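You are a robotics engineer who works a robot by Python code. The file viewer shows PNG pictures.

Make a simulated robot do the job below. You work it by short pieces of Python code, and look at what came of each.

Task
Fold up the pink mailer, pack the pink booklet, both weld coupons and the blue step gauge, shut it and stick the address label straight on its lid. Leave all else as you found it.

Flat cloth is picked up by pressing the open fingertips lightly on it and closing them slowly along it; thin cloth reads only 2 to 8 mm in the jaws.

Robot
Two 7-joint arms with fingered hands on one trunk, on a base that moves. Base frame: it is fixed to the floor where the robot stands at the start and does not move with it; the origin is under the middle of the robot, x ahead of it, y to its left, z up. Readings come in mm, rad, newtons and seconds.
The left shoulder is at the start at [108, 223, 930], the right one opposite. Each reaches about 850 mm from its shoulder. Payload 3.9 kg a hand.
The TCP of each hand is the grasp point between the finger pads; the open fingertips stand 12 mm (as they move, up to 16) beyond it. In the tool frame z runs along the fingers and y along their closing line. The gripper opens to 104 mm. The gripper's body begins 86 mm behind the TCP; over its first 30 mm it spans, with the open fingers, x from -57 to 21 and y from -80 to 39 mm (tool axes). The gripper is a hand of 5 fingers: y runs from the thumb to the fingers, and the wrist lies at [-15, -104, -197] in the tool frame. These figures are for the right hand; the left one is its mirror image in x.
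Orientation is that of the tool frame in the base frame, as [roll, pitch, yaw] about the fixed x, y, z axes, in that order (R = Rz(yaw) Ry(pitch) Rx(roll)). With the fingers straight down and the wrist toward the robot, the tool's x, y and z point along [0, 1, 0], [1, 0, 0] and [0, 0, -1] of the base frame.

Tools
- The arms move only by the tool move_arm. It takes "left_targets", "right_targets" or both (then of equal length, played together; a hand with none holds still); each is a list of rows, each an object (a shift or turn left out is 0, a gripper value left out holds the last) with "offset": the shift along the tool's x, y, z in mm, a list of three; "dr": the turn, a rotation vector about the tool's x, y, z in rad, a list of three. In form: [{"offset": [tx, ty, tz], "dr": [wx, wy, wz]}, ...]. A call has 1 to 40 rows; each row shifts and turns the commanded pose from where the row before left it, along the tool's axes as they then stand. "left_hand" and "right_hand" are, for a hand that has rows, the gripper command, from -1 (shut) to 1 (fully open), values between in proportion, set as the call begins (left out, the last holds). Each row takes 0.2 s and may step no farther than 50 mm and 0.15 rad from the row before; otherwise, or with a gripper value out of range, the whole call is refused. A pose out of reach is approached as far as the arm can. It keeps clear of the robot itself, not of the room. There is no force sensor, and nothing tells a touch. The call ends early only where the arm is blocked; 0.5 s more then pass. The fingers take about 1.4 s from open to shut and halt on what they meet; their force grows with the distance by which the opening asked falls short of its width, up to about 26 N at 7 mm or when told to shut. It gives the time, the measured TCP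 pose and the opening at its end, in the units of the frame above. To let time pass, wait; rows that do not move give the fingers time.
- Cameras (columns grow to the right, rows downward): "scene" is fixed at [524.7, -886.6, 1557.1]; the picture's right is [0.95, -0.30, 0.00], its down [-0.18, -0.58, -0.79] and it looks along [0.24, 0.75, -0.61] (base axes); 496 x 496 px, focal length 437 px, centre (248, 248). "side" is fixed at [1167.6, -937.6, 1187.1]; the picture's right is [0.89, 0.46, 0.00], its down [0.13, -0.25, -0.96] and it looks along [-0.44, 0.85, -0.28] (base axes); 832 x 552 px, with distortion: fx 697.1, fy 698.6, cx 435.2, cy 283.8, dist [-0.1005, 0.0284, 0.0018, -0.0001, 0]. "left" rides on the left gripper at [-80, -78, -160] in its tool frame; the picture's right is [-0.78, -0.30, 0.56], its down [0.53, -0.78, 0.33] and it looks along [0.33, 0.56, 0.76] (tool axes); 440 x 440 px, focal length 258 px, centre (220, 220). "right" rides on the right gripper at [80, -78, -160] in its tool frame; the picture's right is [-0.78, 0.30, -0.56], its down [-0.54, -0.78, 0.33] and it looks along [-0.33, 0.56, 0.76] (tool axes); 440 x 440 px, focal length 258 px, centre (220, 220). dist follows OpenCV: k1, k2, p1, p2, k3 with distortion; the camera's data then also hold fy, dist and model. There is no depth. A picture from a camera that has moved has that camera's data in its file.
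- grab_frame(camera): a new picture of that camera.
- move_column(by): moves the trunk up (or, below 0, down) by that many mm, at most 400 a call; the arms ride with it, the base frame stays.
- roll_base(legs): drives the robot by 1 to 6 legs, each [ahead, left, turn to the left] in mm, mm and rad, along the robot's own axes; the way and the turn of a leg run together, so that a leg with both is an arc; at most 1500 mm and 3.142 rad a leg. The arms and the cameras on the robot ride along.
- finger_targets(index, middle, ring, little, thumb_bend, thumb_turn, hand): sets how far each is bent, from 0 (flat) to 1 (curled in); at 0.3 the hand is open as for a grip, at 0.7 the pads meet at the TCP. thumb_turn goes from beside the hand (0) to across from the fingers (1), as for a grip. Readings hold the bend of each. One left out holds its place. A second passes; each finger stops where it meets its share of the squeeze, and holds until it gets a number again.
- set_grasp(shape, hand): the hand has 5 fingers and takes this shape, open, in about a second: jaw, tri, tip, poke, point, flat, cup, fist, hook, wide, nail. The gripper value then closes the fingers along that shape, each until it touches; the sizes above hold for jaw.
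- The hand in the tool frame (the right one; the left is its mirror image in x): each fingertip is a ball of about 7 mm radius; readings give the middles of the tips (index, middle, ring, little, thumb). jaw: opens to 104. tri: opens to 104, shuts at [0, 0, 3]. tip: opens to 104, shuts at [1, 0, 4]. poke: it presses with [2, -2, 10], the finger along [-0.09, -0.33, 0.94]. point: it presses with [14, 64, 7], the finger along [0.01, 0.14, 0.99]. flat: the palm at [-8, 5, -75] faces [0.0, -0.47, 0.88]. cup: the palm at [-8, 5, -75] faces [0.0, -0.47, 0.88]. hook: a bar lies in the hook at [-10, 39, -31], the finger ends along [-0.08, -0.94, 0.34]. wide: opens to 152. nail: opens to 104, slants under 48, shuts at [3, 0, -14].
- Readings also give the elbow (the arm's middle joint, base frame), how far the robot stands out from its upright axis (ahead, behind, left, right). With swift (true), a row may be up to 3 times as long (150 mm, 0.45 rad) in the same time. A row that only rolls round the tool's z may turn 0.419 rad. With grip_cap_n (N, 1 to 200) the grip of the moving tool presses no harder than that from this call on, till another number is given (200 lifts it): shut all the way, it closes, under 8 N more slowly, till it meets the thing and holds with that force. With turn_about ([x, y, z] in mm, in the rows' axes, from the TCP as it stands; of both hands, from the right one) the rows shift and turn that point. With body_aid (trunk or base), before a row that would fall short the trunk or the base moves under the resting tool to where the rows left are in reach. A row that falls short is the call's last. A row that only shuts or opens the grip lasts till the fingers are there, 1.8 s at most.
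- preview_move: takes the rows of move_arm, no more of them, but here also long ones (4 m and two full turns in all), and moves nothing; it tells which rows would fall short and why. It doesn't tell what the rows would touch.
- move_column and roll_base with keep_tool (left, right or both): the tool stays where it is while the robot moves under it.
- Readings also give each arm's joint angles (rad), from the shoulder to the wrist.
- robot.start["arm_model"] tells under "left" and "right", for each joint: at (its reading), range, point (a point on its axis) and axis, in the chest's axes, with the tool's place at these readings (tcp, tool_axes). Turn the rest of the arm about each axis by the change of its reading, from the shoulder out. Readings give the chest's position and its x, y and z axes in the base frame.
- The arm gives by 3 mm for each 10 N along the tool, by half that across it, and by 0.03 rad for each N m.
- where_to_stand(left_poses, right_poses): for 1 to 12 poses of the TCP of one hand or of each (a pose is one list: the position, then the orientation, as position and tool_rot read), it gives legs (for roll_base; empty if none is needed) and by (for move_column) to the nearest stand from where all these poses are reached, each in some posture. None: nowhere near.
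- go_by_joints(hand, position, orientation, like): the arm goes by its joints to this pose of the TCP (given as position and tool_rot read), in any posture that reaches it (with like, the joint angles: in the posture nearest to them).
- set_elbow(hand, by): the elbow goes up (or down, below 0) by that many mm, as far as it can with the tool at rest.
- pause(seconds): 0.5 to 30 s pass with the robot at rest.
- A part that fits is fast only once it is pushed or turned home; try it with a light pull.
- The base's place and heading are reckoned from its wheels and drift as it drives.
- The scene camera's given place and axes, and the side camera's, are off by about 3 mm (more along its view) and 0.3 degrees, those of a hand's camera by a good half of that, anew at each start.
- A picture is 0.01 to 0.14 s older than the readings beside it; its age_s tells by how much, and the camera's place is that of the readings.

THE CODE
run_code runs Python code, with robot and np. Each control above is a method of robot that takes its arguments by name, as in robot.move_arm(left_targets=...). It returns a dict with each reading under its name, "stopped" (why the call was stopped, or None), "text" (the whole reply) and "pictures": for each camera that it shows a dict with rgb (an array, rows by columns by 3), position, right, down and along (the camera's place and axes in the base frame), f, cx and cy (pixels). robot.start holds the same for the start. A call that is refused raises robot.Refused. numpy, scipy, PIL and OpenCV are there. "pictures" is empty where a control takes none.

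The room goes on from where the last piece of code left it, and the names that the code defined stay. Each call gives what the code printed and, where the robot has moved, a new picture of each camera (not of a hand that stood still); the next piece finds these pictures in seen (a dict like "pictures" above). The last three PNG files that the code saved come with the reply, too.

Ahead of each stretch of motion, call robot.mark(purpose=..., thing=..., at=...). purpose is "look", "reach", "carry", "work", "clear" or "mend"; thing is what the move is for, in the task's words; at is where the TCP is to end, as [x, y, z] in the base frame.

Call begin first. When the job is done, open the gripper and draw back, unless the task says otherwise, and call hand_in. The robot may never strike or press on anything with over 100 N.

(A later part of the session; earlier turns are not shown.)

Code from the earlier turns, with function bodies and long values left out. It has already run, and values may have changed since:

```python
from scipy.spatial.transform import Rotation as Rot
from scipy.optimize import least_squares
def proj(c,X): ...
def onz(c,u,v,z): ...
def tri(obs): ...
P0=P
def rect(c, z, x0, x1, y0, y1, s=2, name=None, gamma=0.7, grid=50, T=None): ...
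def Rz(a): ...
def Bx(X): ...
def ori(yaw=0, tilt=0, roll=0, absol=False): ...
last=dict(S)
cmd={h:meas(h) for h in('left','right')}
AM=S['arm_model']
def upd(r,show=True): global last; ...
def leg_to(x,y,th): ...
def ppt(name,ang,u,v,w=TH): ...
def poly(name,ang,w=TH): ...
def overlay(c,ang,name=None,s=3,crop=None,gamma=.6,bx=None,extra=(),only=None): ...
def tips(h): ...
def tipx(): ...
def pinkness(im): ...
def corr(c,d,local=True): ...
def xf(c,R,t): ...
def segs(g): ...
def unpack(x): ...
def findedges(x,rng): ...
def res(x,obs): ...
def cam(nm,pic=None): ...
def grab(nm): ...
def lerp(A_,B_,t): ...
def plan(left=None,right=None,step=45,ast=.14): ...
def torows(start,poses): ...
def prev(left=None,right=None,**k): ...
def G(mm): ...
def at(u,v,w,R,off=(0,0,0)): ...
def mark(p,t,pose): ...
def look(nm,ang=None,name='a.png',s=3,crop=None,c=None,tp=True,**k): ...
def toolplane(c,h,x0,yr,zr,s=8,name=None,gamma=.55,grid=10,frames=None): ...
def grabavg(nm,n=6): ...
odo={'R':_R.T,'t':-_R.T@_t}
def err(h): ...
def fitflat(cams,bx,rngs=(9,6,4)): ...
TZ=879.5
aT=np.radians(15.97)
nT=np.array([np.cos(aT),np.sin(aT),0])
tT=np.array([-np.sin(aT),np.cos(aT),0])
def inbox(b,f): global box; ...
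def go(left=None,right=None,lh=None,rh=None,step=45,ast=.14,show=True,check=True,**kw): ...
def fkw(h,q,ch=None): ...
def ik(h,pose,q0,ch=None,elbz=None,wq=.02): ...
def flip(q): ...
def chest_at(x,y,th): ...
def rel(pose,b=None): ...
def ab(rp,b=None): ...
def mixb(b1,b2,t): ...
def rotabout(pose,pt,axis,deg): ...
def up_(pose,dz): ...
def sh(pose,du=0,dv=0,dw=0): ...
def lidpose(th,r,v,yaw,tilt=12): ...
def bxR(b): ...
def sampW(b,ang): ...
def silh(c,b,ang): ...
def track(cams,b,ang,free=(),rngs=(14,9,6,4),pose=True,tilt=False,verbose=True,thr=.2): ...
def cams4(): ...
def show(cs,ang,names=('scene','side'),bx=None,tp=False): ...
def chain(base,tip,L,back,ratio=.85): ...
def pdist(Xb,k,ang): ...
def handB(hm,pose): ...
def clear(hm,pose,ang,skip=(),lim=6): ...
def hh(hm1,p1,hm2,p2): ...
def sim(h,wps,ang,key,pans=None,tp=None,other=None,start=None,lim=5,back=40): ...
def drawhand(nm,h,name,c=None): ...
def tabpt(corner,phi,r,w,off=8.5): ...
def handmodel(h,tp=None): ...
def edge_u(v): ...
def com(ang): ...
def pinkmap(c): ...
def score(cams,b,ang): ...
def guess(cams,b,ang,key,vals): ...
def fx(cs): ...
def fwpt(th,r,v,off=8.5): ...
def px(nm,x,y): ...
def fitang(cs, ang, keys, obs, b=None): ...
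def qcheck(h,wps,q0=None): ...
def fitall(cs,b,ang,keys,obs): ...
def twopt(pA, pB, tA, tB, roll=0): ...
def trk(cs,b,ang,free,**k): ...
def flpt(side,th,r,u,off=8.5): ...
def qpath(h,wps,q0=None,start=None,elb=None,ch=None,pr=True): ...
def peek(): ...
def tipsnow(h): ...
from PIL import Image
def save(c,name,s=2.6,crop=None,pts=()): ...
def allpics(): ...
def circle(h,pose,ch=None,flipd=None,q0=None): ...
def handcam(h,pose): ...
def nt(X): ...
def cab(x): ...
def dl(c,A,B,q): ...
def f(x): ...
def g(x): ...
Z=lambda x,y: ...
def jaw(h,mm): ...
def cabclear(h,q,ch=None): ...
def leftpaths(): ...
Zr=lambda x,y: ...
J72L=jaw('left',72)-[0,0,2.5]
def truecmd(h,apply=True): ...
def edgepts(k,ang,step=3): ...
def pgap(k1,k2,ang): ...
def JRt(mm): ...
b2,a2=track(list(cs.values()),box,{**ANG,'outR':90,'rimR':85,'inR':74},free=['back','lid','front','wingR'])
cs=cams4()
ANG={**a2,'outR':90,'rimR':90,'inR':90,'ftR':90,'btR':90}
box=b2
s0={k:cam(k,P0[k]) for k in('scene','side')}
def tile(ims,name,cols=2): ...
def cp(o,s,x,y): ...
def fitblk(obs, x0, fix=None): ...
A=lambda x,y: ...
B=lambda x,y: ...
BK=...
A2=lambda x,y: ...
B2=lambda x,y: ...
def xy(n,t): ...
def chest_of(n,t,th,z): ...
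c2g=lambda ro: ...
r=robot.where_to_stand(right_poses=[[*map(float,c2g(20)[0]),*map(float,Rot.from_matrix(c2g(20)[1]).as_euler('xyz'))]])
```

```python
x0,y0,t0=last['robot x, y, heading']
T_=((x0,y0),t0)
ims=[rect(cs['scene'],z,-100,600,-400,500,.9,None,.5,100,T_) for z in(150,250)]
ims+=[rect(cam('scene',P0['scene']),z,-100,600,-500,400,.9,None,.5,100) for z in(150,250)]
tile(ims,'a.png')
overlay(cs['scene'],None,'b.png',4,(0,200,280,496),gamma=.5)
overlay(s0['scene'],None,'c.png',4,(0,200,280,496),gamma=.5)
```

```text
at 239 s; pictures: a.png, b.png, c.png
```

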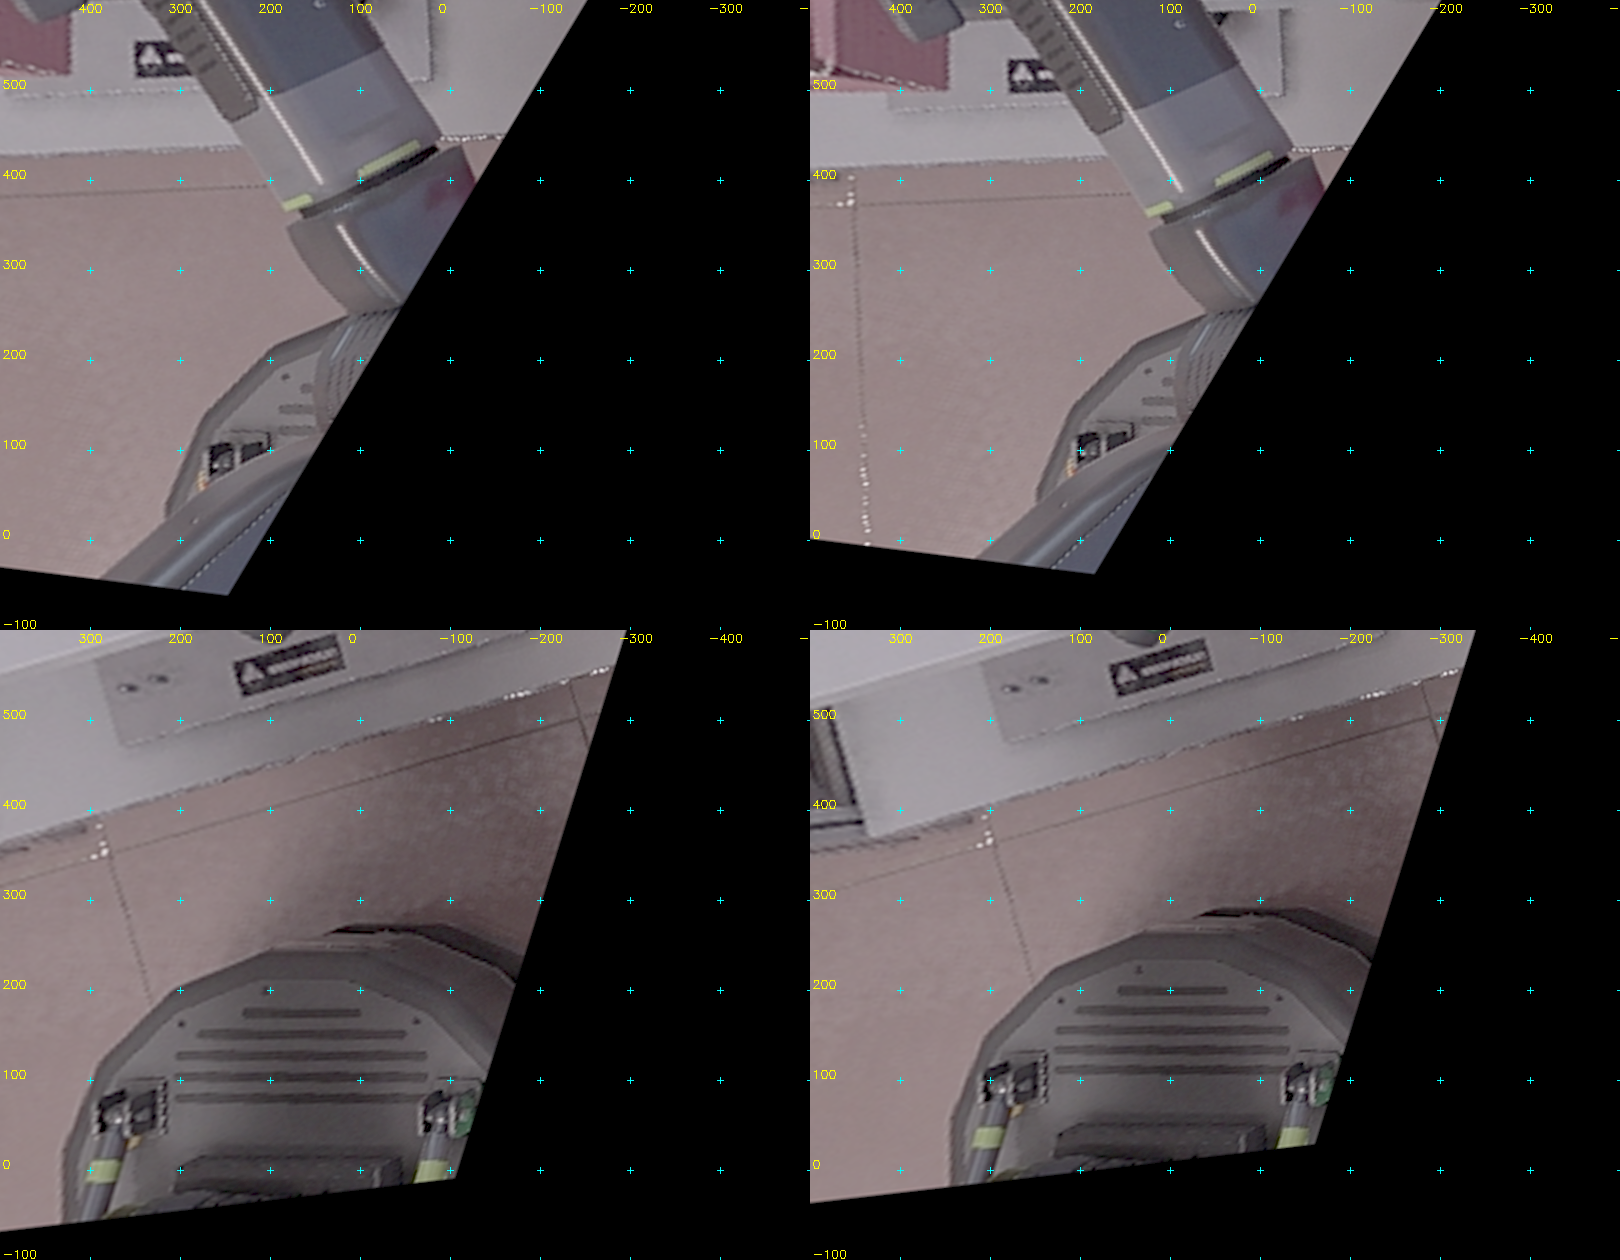

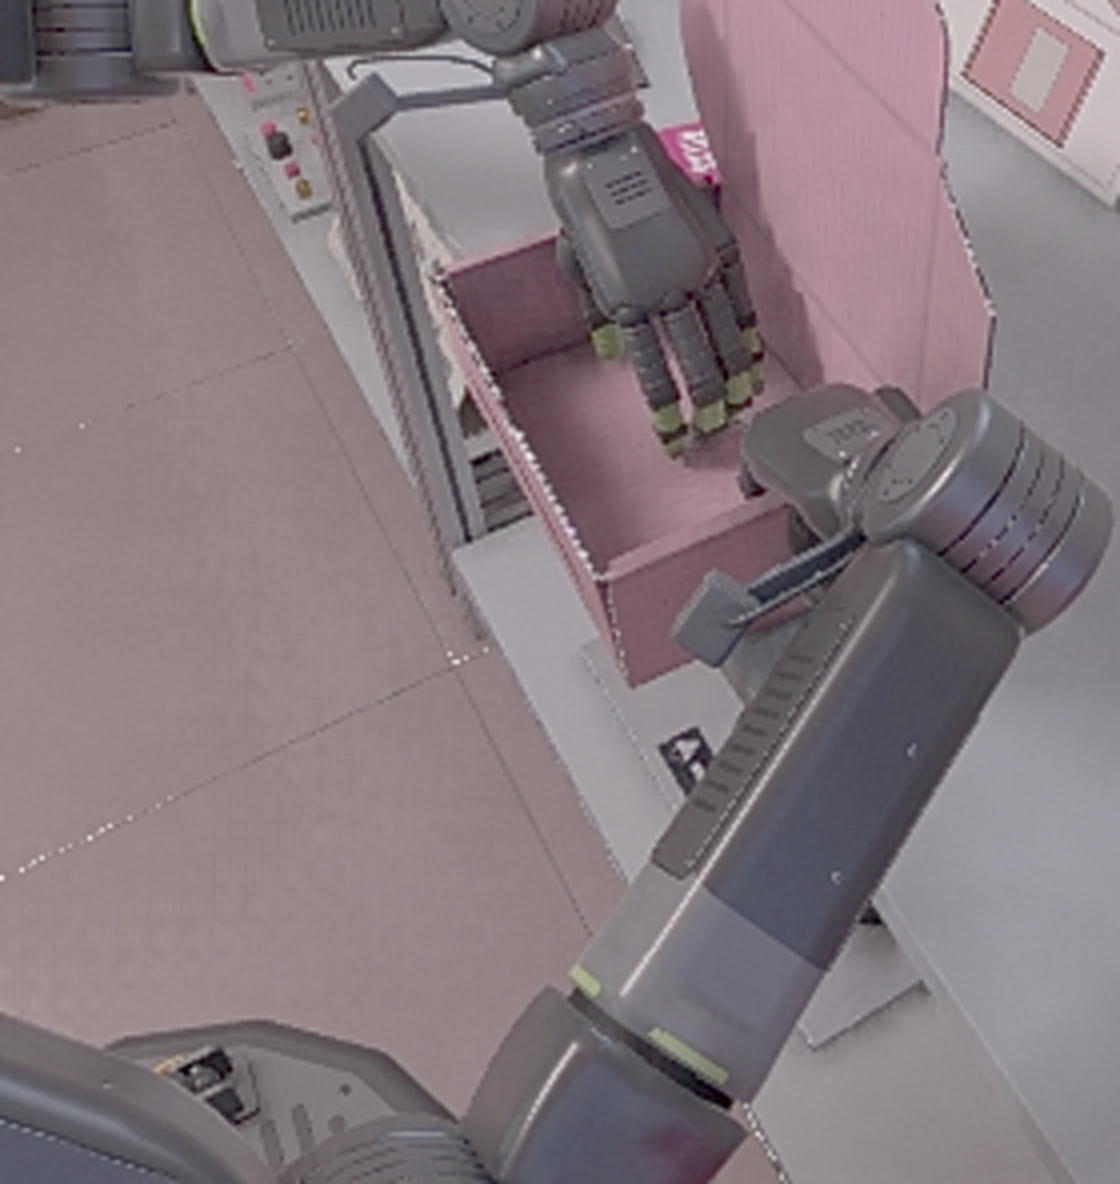

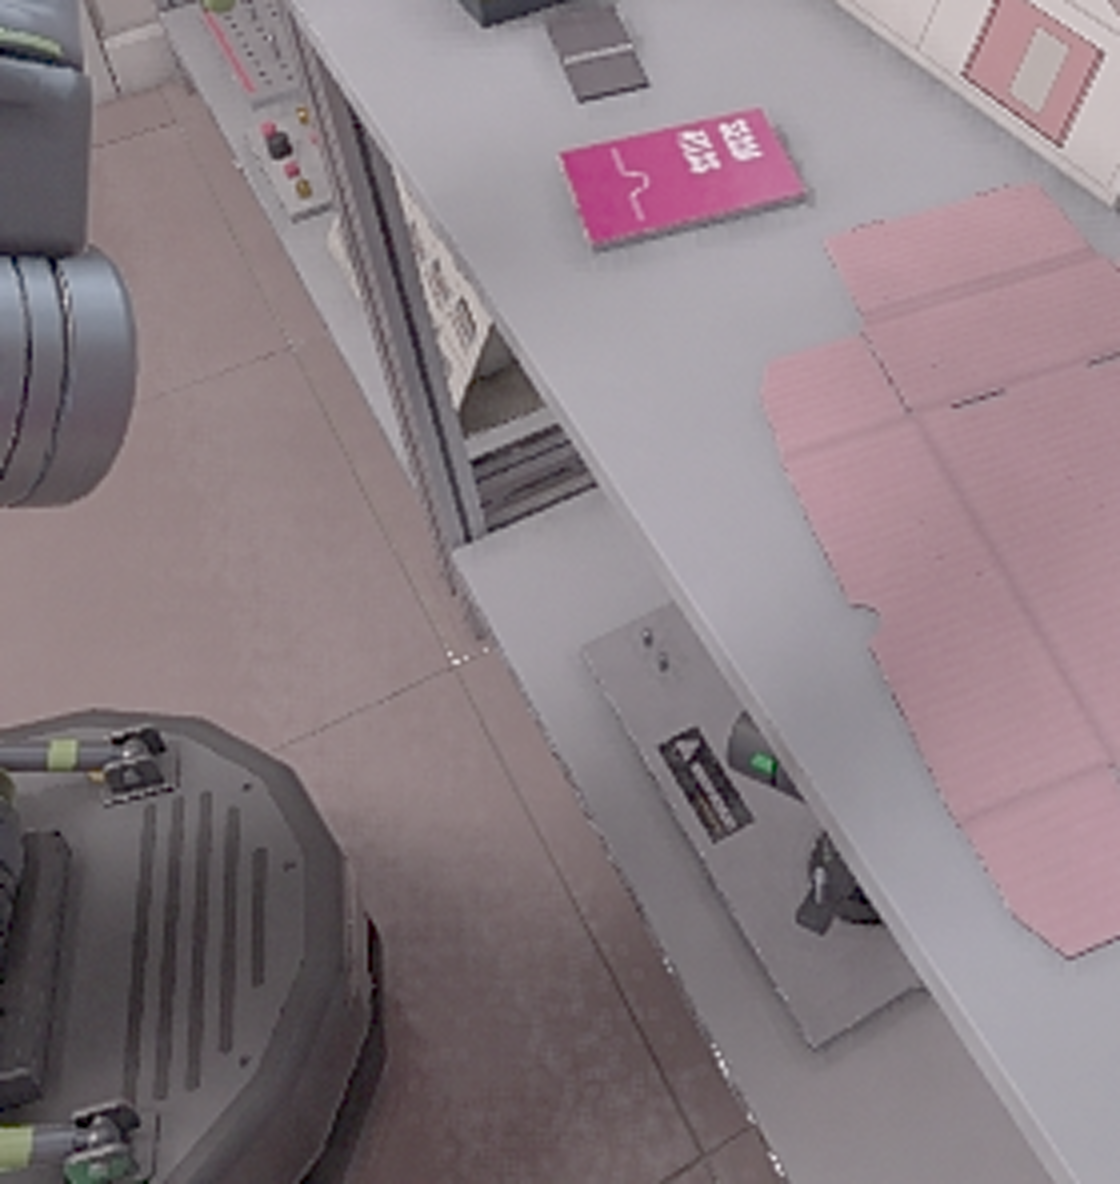

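```python
x0,y0,t0=last['robot x, y, heading']
bx_,by_=xy(88,-414); leg=leg_to(bx_,by_,aT); Rr=Rz(aT-t0)
def ride(p,x0,y0,t0,x1,y1,t1):
    Rr=Rz(t1-t0); return (Rr@(p[0]-[x0,y0,0])+[x1,y1,0],Rr@p[1])
ob=ride((box['o'],np.eye(3)),x0,y0,t0,bx_,by_,aT)[0]; print('leg',np.round(leg,3),'box ->',nt(ob))
# hover over the booklet after the ride, expressed before it
hov=(np.array([BK[0]-22,BK[1]-2,TZ+120]),ori(BK[2]-90,0,0,absol=True))
hov0=ride(hov,bx_,by_,aT,x0,y0,t0); print(Bx(hov0[0]).round())
La=at(-3,50,95,ori(-88,0)); Lb=at(0,150,125,ori(-93,0))
sim('left',[La,Lb,hov0],ANG,None,tp=J72L,lim=10); qpath('left',[La,Lb,hov0])
mark('reach','pink booklet',hov0)
go(left=[La,Lb,hov0],step=[30,45,45])
def roll(legs):
    global box
    x0,y0,t0=last['robot x, y, heading']; oldc=dict(cmd)
    r=robot.roll_base(legs=legs); upd(r,False); x1,y1,t1=last['robot x, y, heading']
    for h in('left','right'): cmd[h]=ride(oldc[h],x0,y0,t0,x1,y1,t1); truecmd(h)
    print('stopped',r['stopped'],'base',last['robot x, y, heading'],nt(np.array([x1,y1,0]))[:2],'t',r['time_s']); return (x0,y0,t0,x1,y1,t1)
mark('carry','pink mailer',ride(cmd['right'],x0,y0,t0,bx_,by_,aT))
mv=roll([leg])
box={'o':ride((box['o'],np.eye(3)),*mv)[0],'a':box['a']+mv[5]-mv[2]}
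cs=cams4(); b2,a2=trk(cs,box,ANG,['back','lid','front','wingR','wingL','tuck']); print(nt(b2['o']),last['right_width'])
bl,al=track([cs['left'],cs['right']],b2,a2,free=['back','lid','front'])
show(cs,a2,('scene','side','left'),bx=b2,tp=True)
```

```text
leg [ 7.5174e+01 -6.4552e+01  3.9000e-02] box -> [ 556. -422.  880.]
[  8. 273. 120.]
0 None None None {'base': (-1.1, 'middle3'), 'table': (0.9, 'middle3')} 
1 None None None {'rimL': (8.7, 'thumb3'), 'inL': (8.7, 'thumb3')} 
2 None None None {} 
0 [ 1.11  0.45 -0.87  1.61  1.47 -1.48 -0.57] elb [ 305.   79. 1051.] j6 0.53 e0
1 [ 1.14  0.63 -0.77  1.57  1.66 -1.61 -0.8 ] elb [ 271.  126. 1071.] j6 0.39 e0
2 [ 1.14  0.78 -0.71  1.36  1.77 -1.8  -1.2 ] elb [ 236.  156. 1086.] j6 0.21 e0
t 242.0 stopped: None
left box [  7.7 276.  120.4] err(box) [-0.8  3.2  0.4] rot 0.2 w 72.4 q [ 1.14  0.8  -0.72  1.4   1.78 -1.79 -1.18] elb [ 234.  165. 1085.]
right box [  12.1 -111.6   28.9] err(box) [ 0.4  1.1 -0.1] rot 0.4 w 10.0 q [ 0.79  0.54 -0.54  1.5   1.58 -1.48 -1.02] elb [ 420. -647.  983.]
left true cmd - mine [-0.7  4.8 -0.7]
right true cmd - mine [0.6 2.2 1. ]
stopped None base [198.3, -374.5, 0.272] [  88. -415.] t 243.9
track n 227 med 0.37 pose [ 660.8 -239.1    8.6] tilt  {'back': (84.1, 1.1), 'lid': (-0.4, 1.6), 'front': (85.1, 0.8), 'wingR': (11.9, 1.5), 'wingL': (1.1, 1.3), 'tuck': (1.5, 1.7)}
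[ 570. -412.  880.] 9.9
track n 168 med 0.39 pose [ 659.3 -245.4    8.9] tilt  {'back': (76.2, 1.4), 'lid': (9.9, 2.1), 'front': (88.0, 0.3)}
at 244 s; pictures: scene, right, left, side, a.png, b.png, c.png
```

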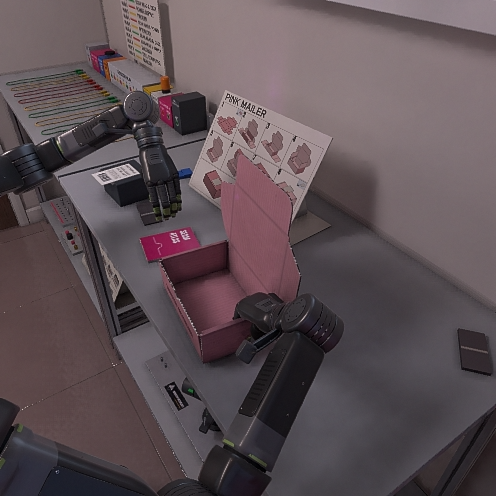

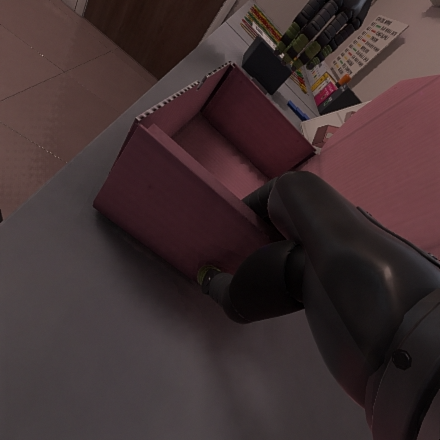

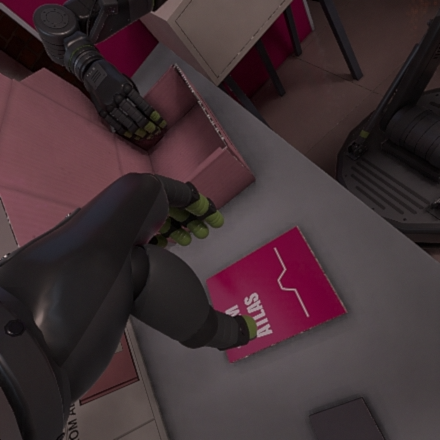

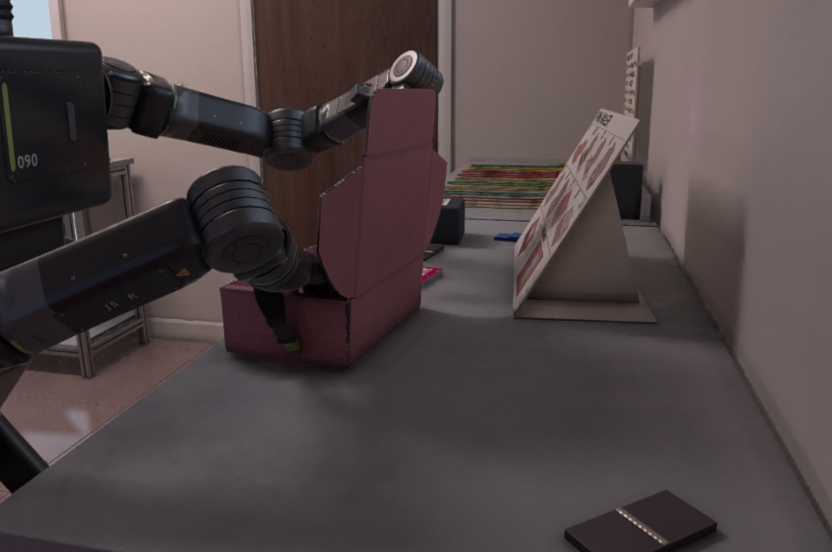

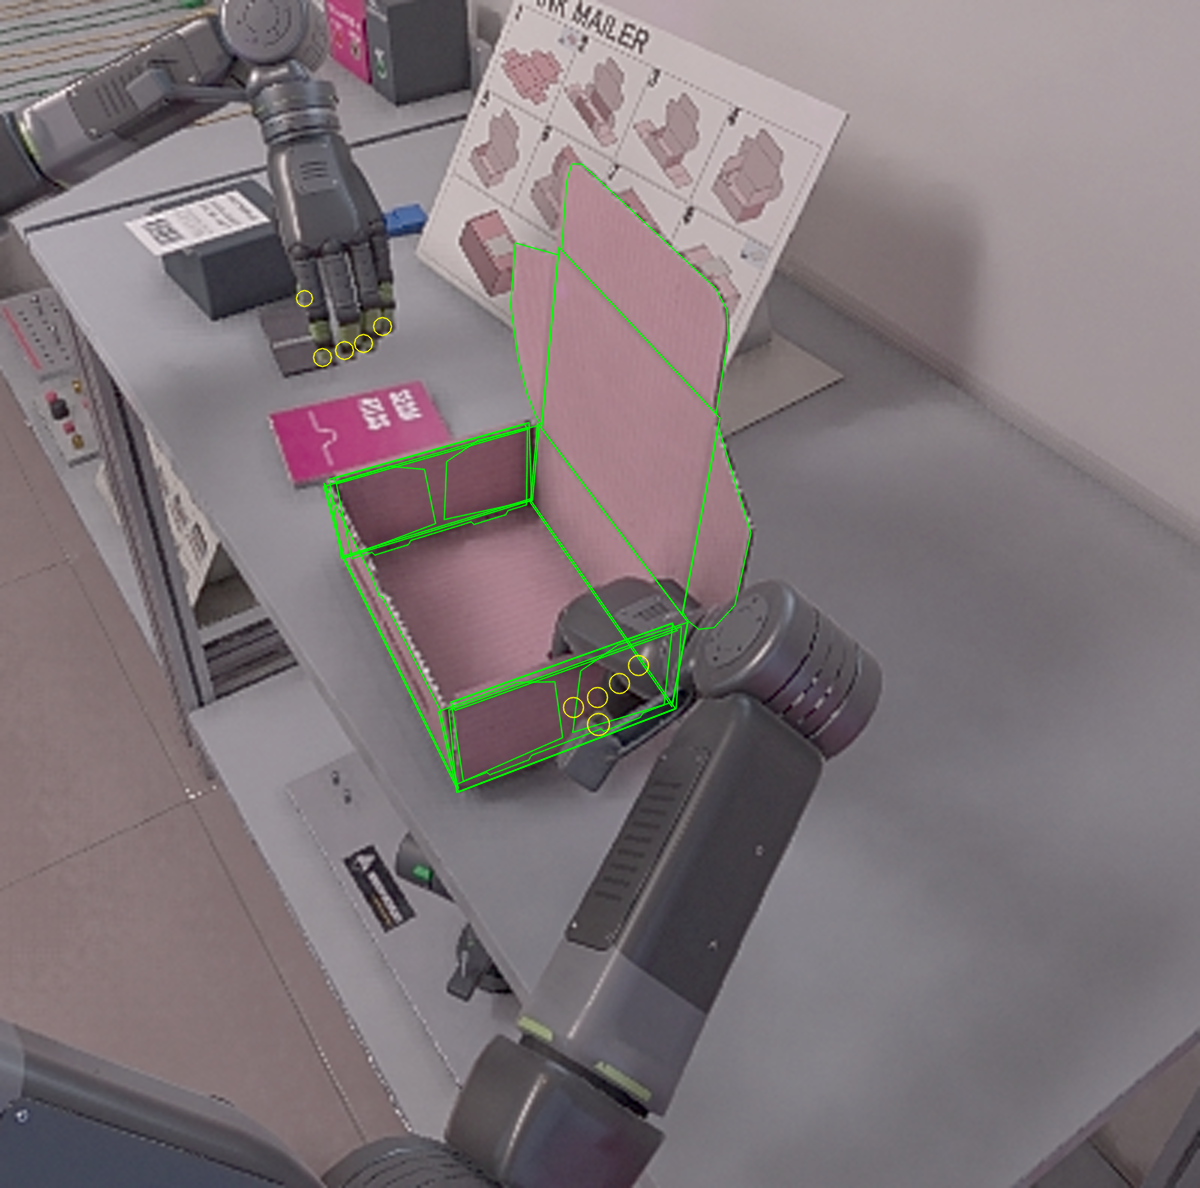

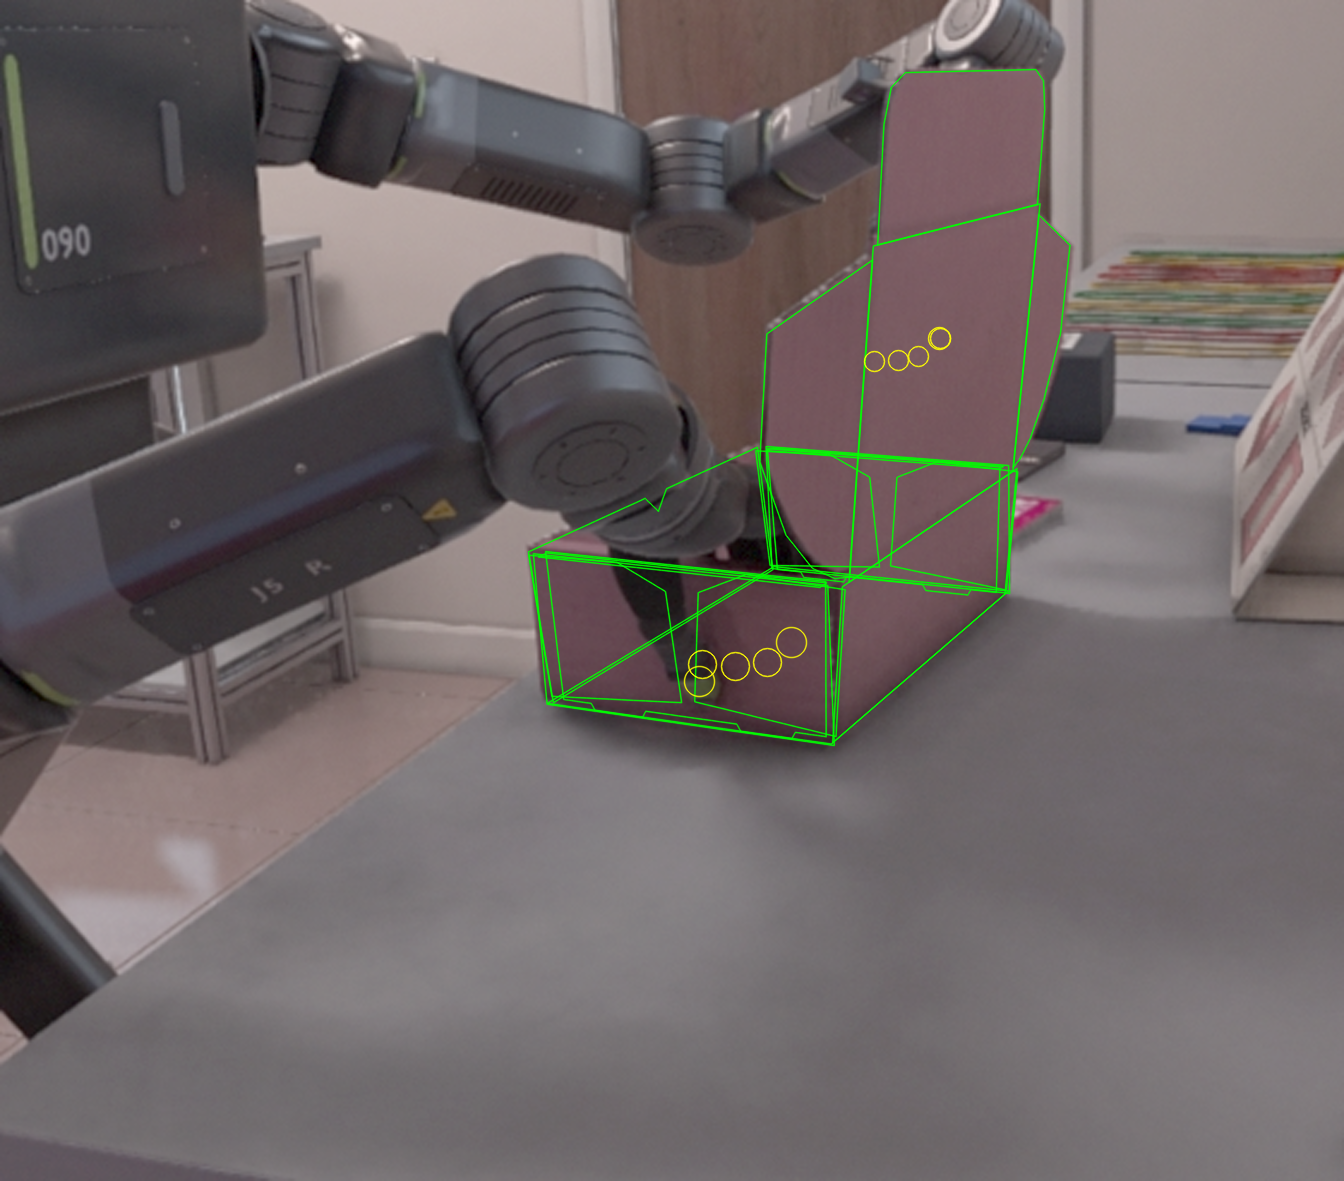

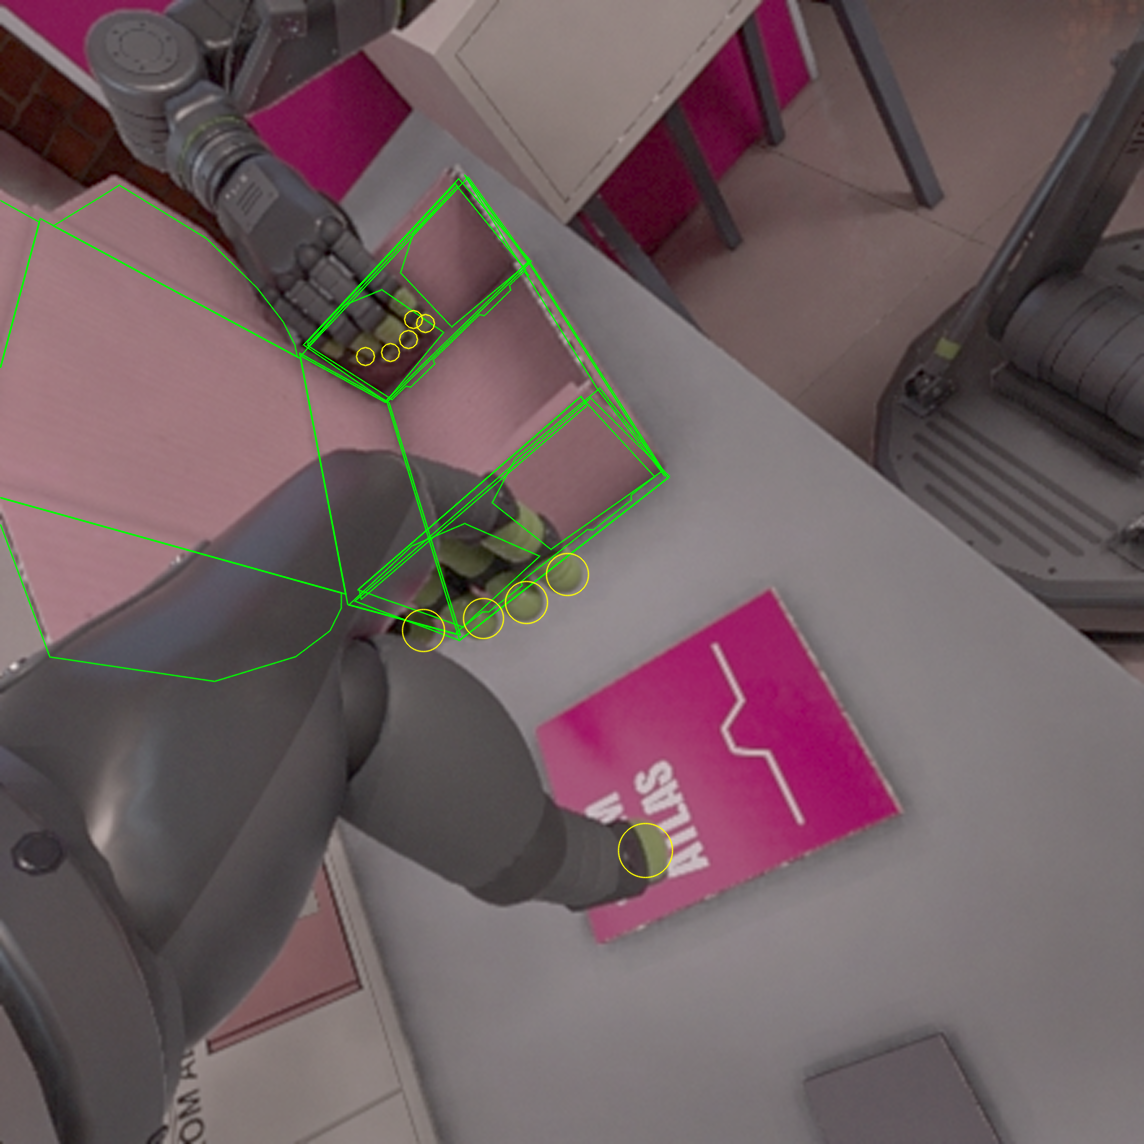

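```python
box=b2; ANG=a2
Lc_=lambda x,y:(cs['left'],px('left',x,y))
BKl=fitblk([(*Lc_(773,588),-1,-1,0),(*Lc_(903,811),-1,1,0),(*Lc_(598,942),1,1,0),(*Lc_(537,730),1,-1,0)],BK,fix={5:8.3})
bl,al=track([cs['left']],b2,a2,free=[]); br,ar=track([cs['right']],b2,a2,free=[]); bt,at_=trk(cs,b2,a2,['back','lid','front'],tilt=True)
print(Bx(tips('right')).round(1))
def JW(h,mm):
    T_=jaw(h,min(mm,104))-[0,0,2.5]
    if mm>104: T_=T_+np.array([[0,1,-.35]]*4+[[0,-1,-.35]])*(mm-104)/2
    return T_
gB=(np.array([BKl[0],BKl[1],TZ+10])+Rz(np.radians(BKl[2]))@[-6,0,0],ori(BKl[2]-90,0,0,absol=True))
hmW=handmodel('left',JW('left',152)); print(Bx(cmd['left'][0]),clear(hmW,cmd['left'],ANG,lim=30))
sim('left',[up_(gB,50),gB],ANG,None,tp=JW('left',125),lim=30); qpath('left',[up_(gB,50),gB])
overlay(cs['left'],None,'a.png',6,(190,210,370,380))
```

```text
[602.4  10.8   4.8 135.6  98.9   8.3] nt [ 582. -155.] res 0.4 0.23
track n 111 med 0.17 pose [ 659.2 -246.1    8.7] tilt  {}
track n 50 med 0.51 pose [ 662.6 -246.4    8.2] tilt  {}
track n 238 med 0.32 pose [ 661.  -240.1    8.7] tilt [ 0.7 -0.9 -0.2] {'back': (83.6, 0.8), 'lid': (-0.4, 1.0), 'front': (85.8, 0.7)}
[[   6.4 -111.2   29.4]
 [  24.2 -110.9   30.2]
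 [  40.4 -109.7   33.7]
 [  54.1 -110.    45.1]
 [  15.1 -129.6   28.2]]
[-38.90507898 260.37953588 119.31969548] {}
0 None None None {} 
1 None None None {'table': (5.0, 'middle3')} 
0 [ 1.07  0.76 -0.77  1.31  1.72 -1.71 -1.3 ] elb [ 308.  113. 1065.] j6 0.30 e0
1 [ 1.    0.75 -0.8   1.27  1.7  -1.63 -1.38] elb [ 302.  109. 1049.] j6 0.38 e0
at 244 s; pictures: a.png
```

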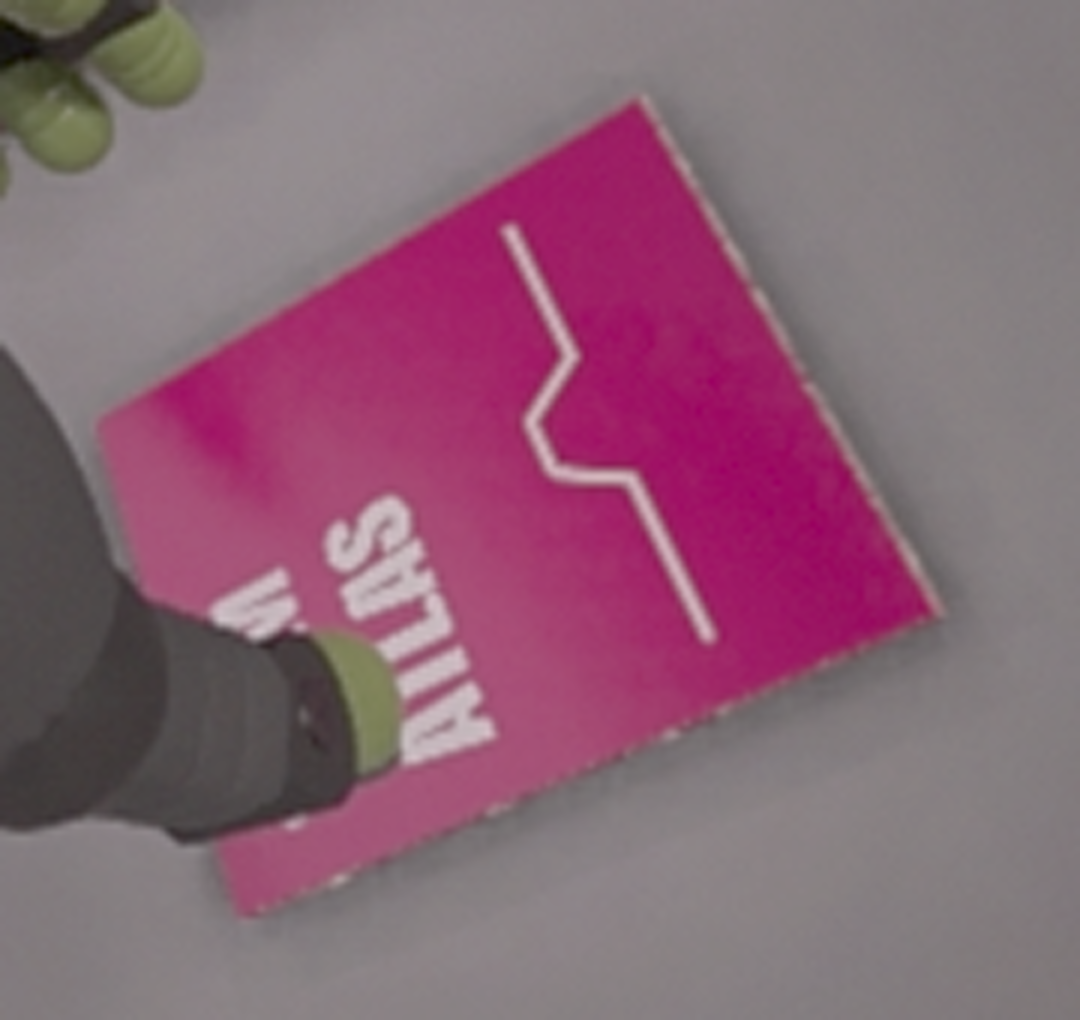

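```python
odo['t']=odo['t']+np.array([0,-4.5,0]); box={'o':box['o']+[0,-4.5,0],'a':box['a']}
gB=(np.array([601.5,11.5,TZ+12])+Rz(np.radians(4.9))@[-6,0,0],ori(4.9-90,0,0,absol=True))
mark('reach','pink booklet',gB)
upd(robot.set_grasp(shape='wide',hand='left'),False); print(last['left_width'],last['left_fingertips'])
GW=lambda mm:2*mm/152-1
Ra=cmd['right']; Ru=up_(sh(Ra,-6,0,0),80); Rv=at(10,-250,140,ori(60,12)); Rw_=at(50,-350,135,ori(20,8))
sim('right',[Ru,Rv,Rw_],ANG,None,tp=JRt(56),lim=8); q,_=qpath('right',[Ru,Rv,Rw_]); print(cabclear('right',q))
go(left=[None,None,up_(gB,70),up_(gB,32)],right=[Ra,Ru,Rv,Rw_],lh=GW(122),rh=G(56),step=[45,28,45,45])
print(last['left_width'],last['left_fingertips'])
cs=cams4(); b2,a2=trk(cs,box,ANG,['back','lid','front','wingR','wingL','tuck'])
def blk(x,h=None):
    return np.array([np.array([x[0],x[1],TZ])+Rz(np.radians(x[2]))@[a*x[3]/2,b*x[4]/2,x[5] if h is None else h] for a,b in[(-1,-1),(1,-1),(1,1),(-1,1)]])
show(cs,a2,('scene','side'),bx=b2,tp=True); overlay(cs['left'],None,'c.png',2.6,extra=tipx()+[(p,1.5) for p in blk(BKl)])
```

```text
149.2 [[-6.0, 81.7, -14.5], [11.1, 80.6, -10.3], [27.1, 82.0, -15.9], [45.5, 73.8, -32.7], [0.9, -82.8, -14.1]]
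0 None None None {'wingR': (1.9, 'palm')} 
1 None None None {} 
2 None None None {} 
0 [ 0.91  0.54 -0.49  1.57  1.62 -1.58 -0.85] elb [ 541. -674. 1010.] j6 0.42 e0
1 [ 0.68  0.95 -0.28  1.91  1.51 -1.33 -0.35] elb [ 475. -801. 1036.] j4 0.60 e0
2 [ 0.59  1.07 -0.21  1.95  1.09 -1.31  0.25] elb [ 450. -831. 1054.] j4 0.56 e0
(115, 106)
t 250.0 stopped: None
left box [-26.5 260.9  44.7] err(box) [-0.  -0.6  0.7] rot 0.3 w 121.8 q [ 1.02  0.76 -0.74  1.32  1.7  -1.69 -1.31] elb [ 306.  110. 1055.]
right box [  48.8 -350.2  135.9] err(box) [-1.2 -0.2  0.9] rot 0.7 w 55.3 q [ 0.56  1.07 -0.17  1.97  1.09 -1.32  0.25] elb [ 447. -833. 1050.]
121.8 [[-6.5, 68.1, -3.1], [10.8, 67.8, -1.2], [27.4, 68.6, -4.9], [42.3, 64.9, -24.9], [0.2, -69.1, -3.4]]
track n 229 med 0.39 pose [ 662.  -245.2    8.9] tilt  {'back': (82.5, 0.7), 'lid': (3.2, 1.1), 'front': (87.4, 1.1), 'wingR': (11.9, 1.0), 'wingL': (0.0, 1.3), 'tuck': (-0.1, 1.7)}
at 250 s; pictures: scene, right, left, side, a.png, b.png, c.png
```

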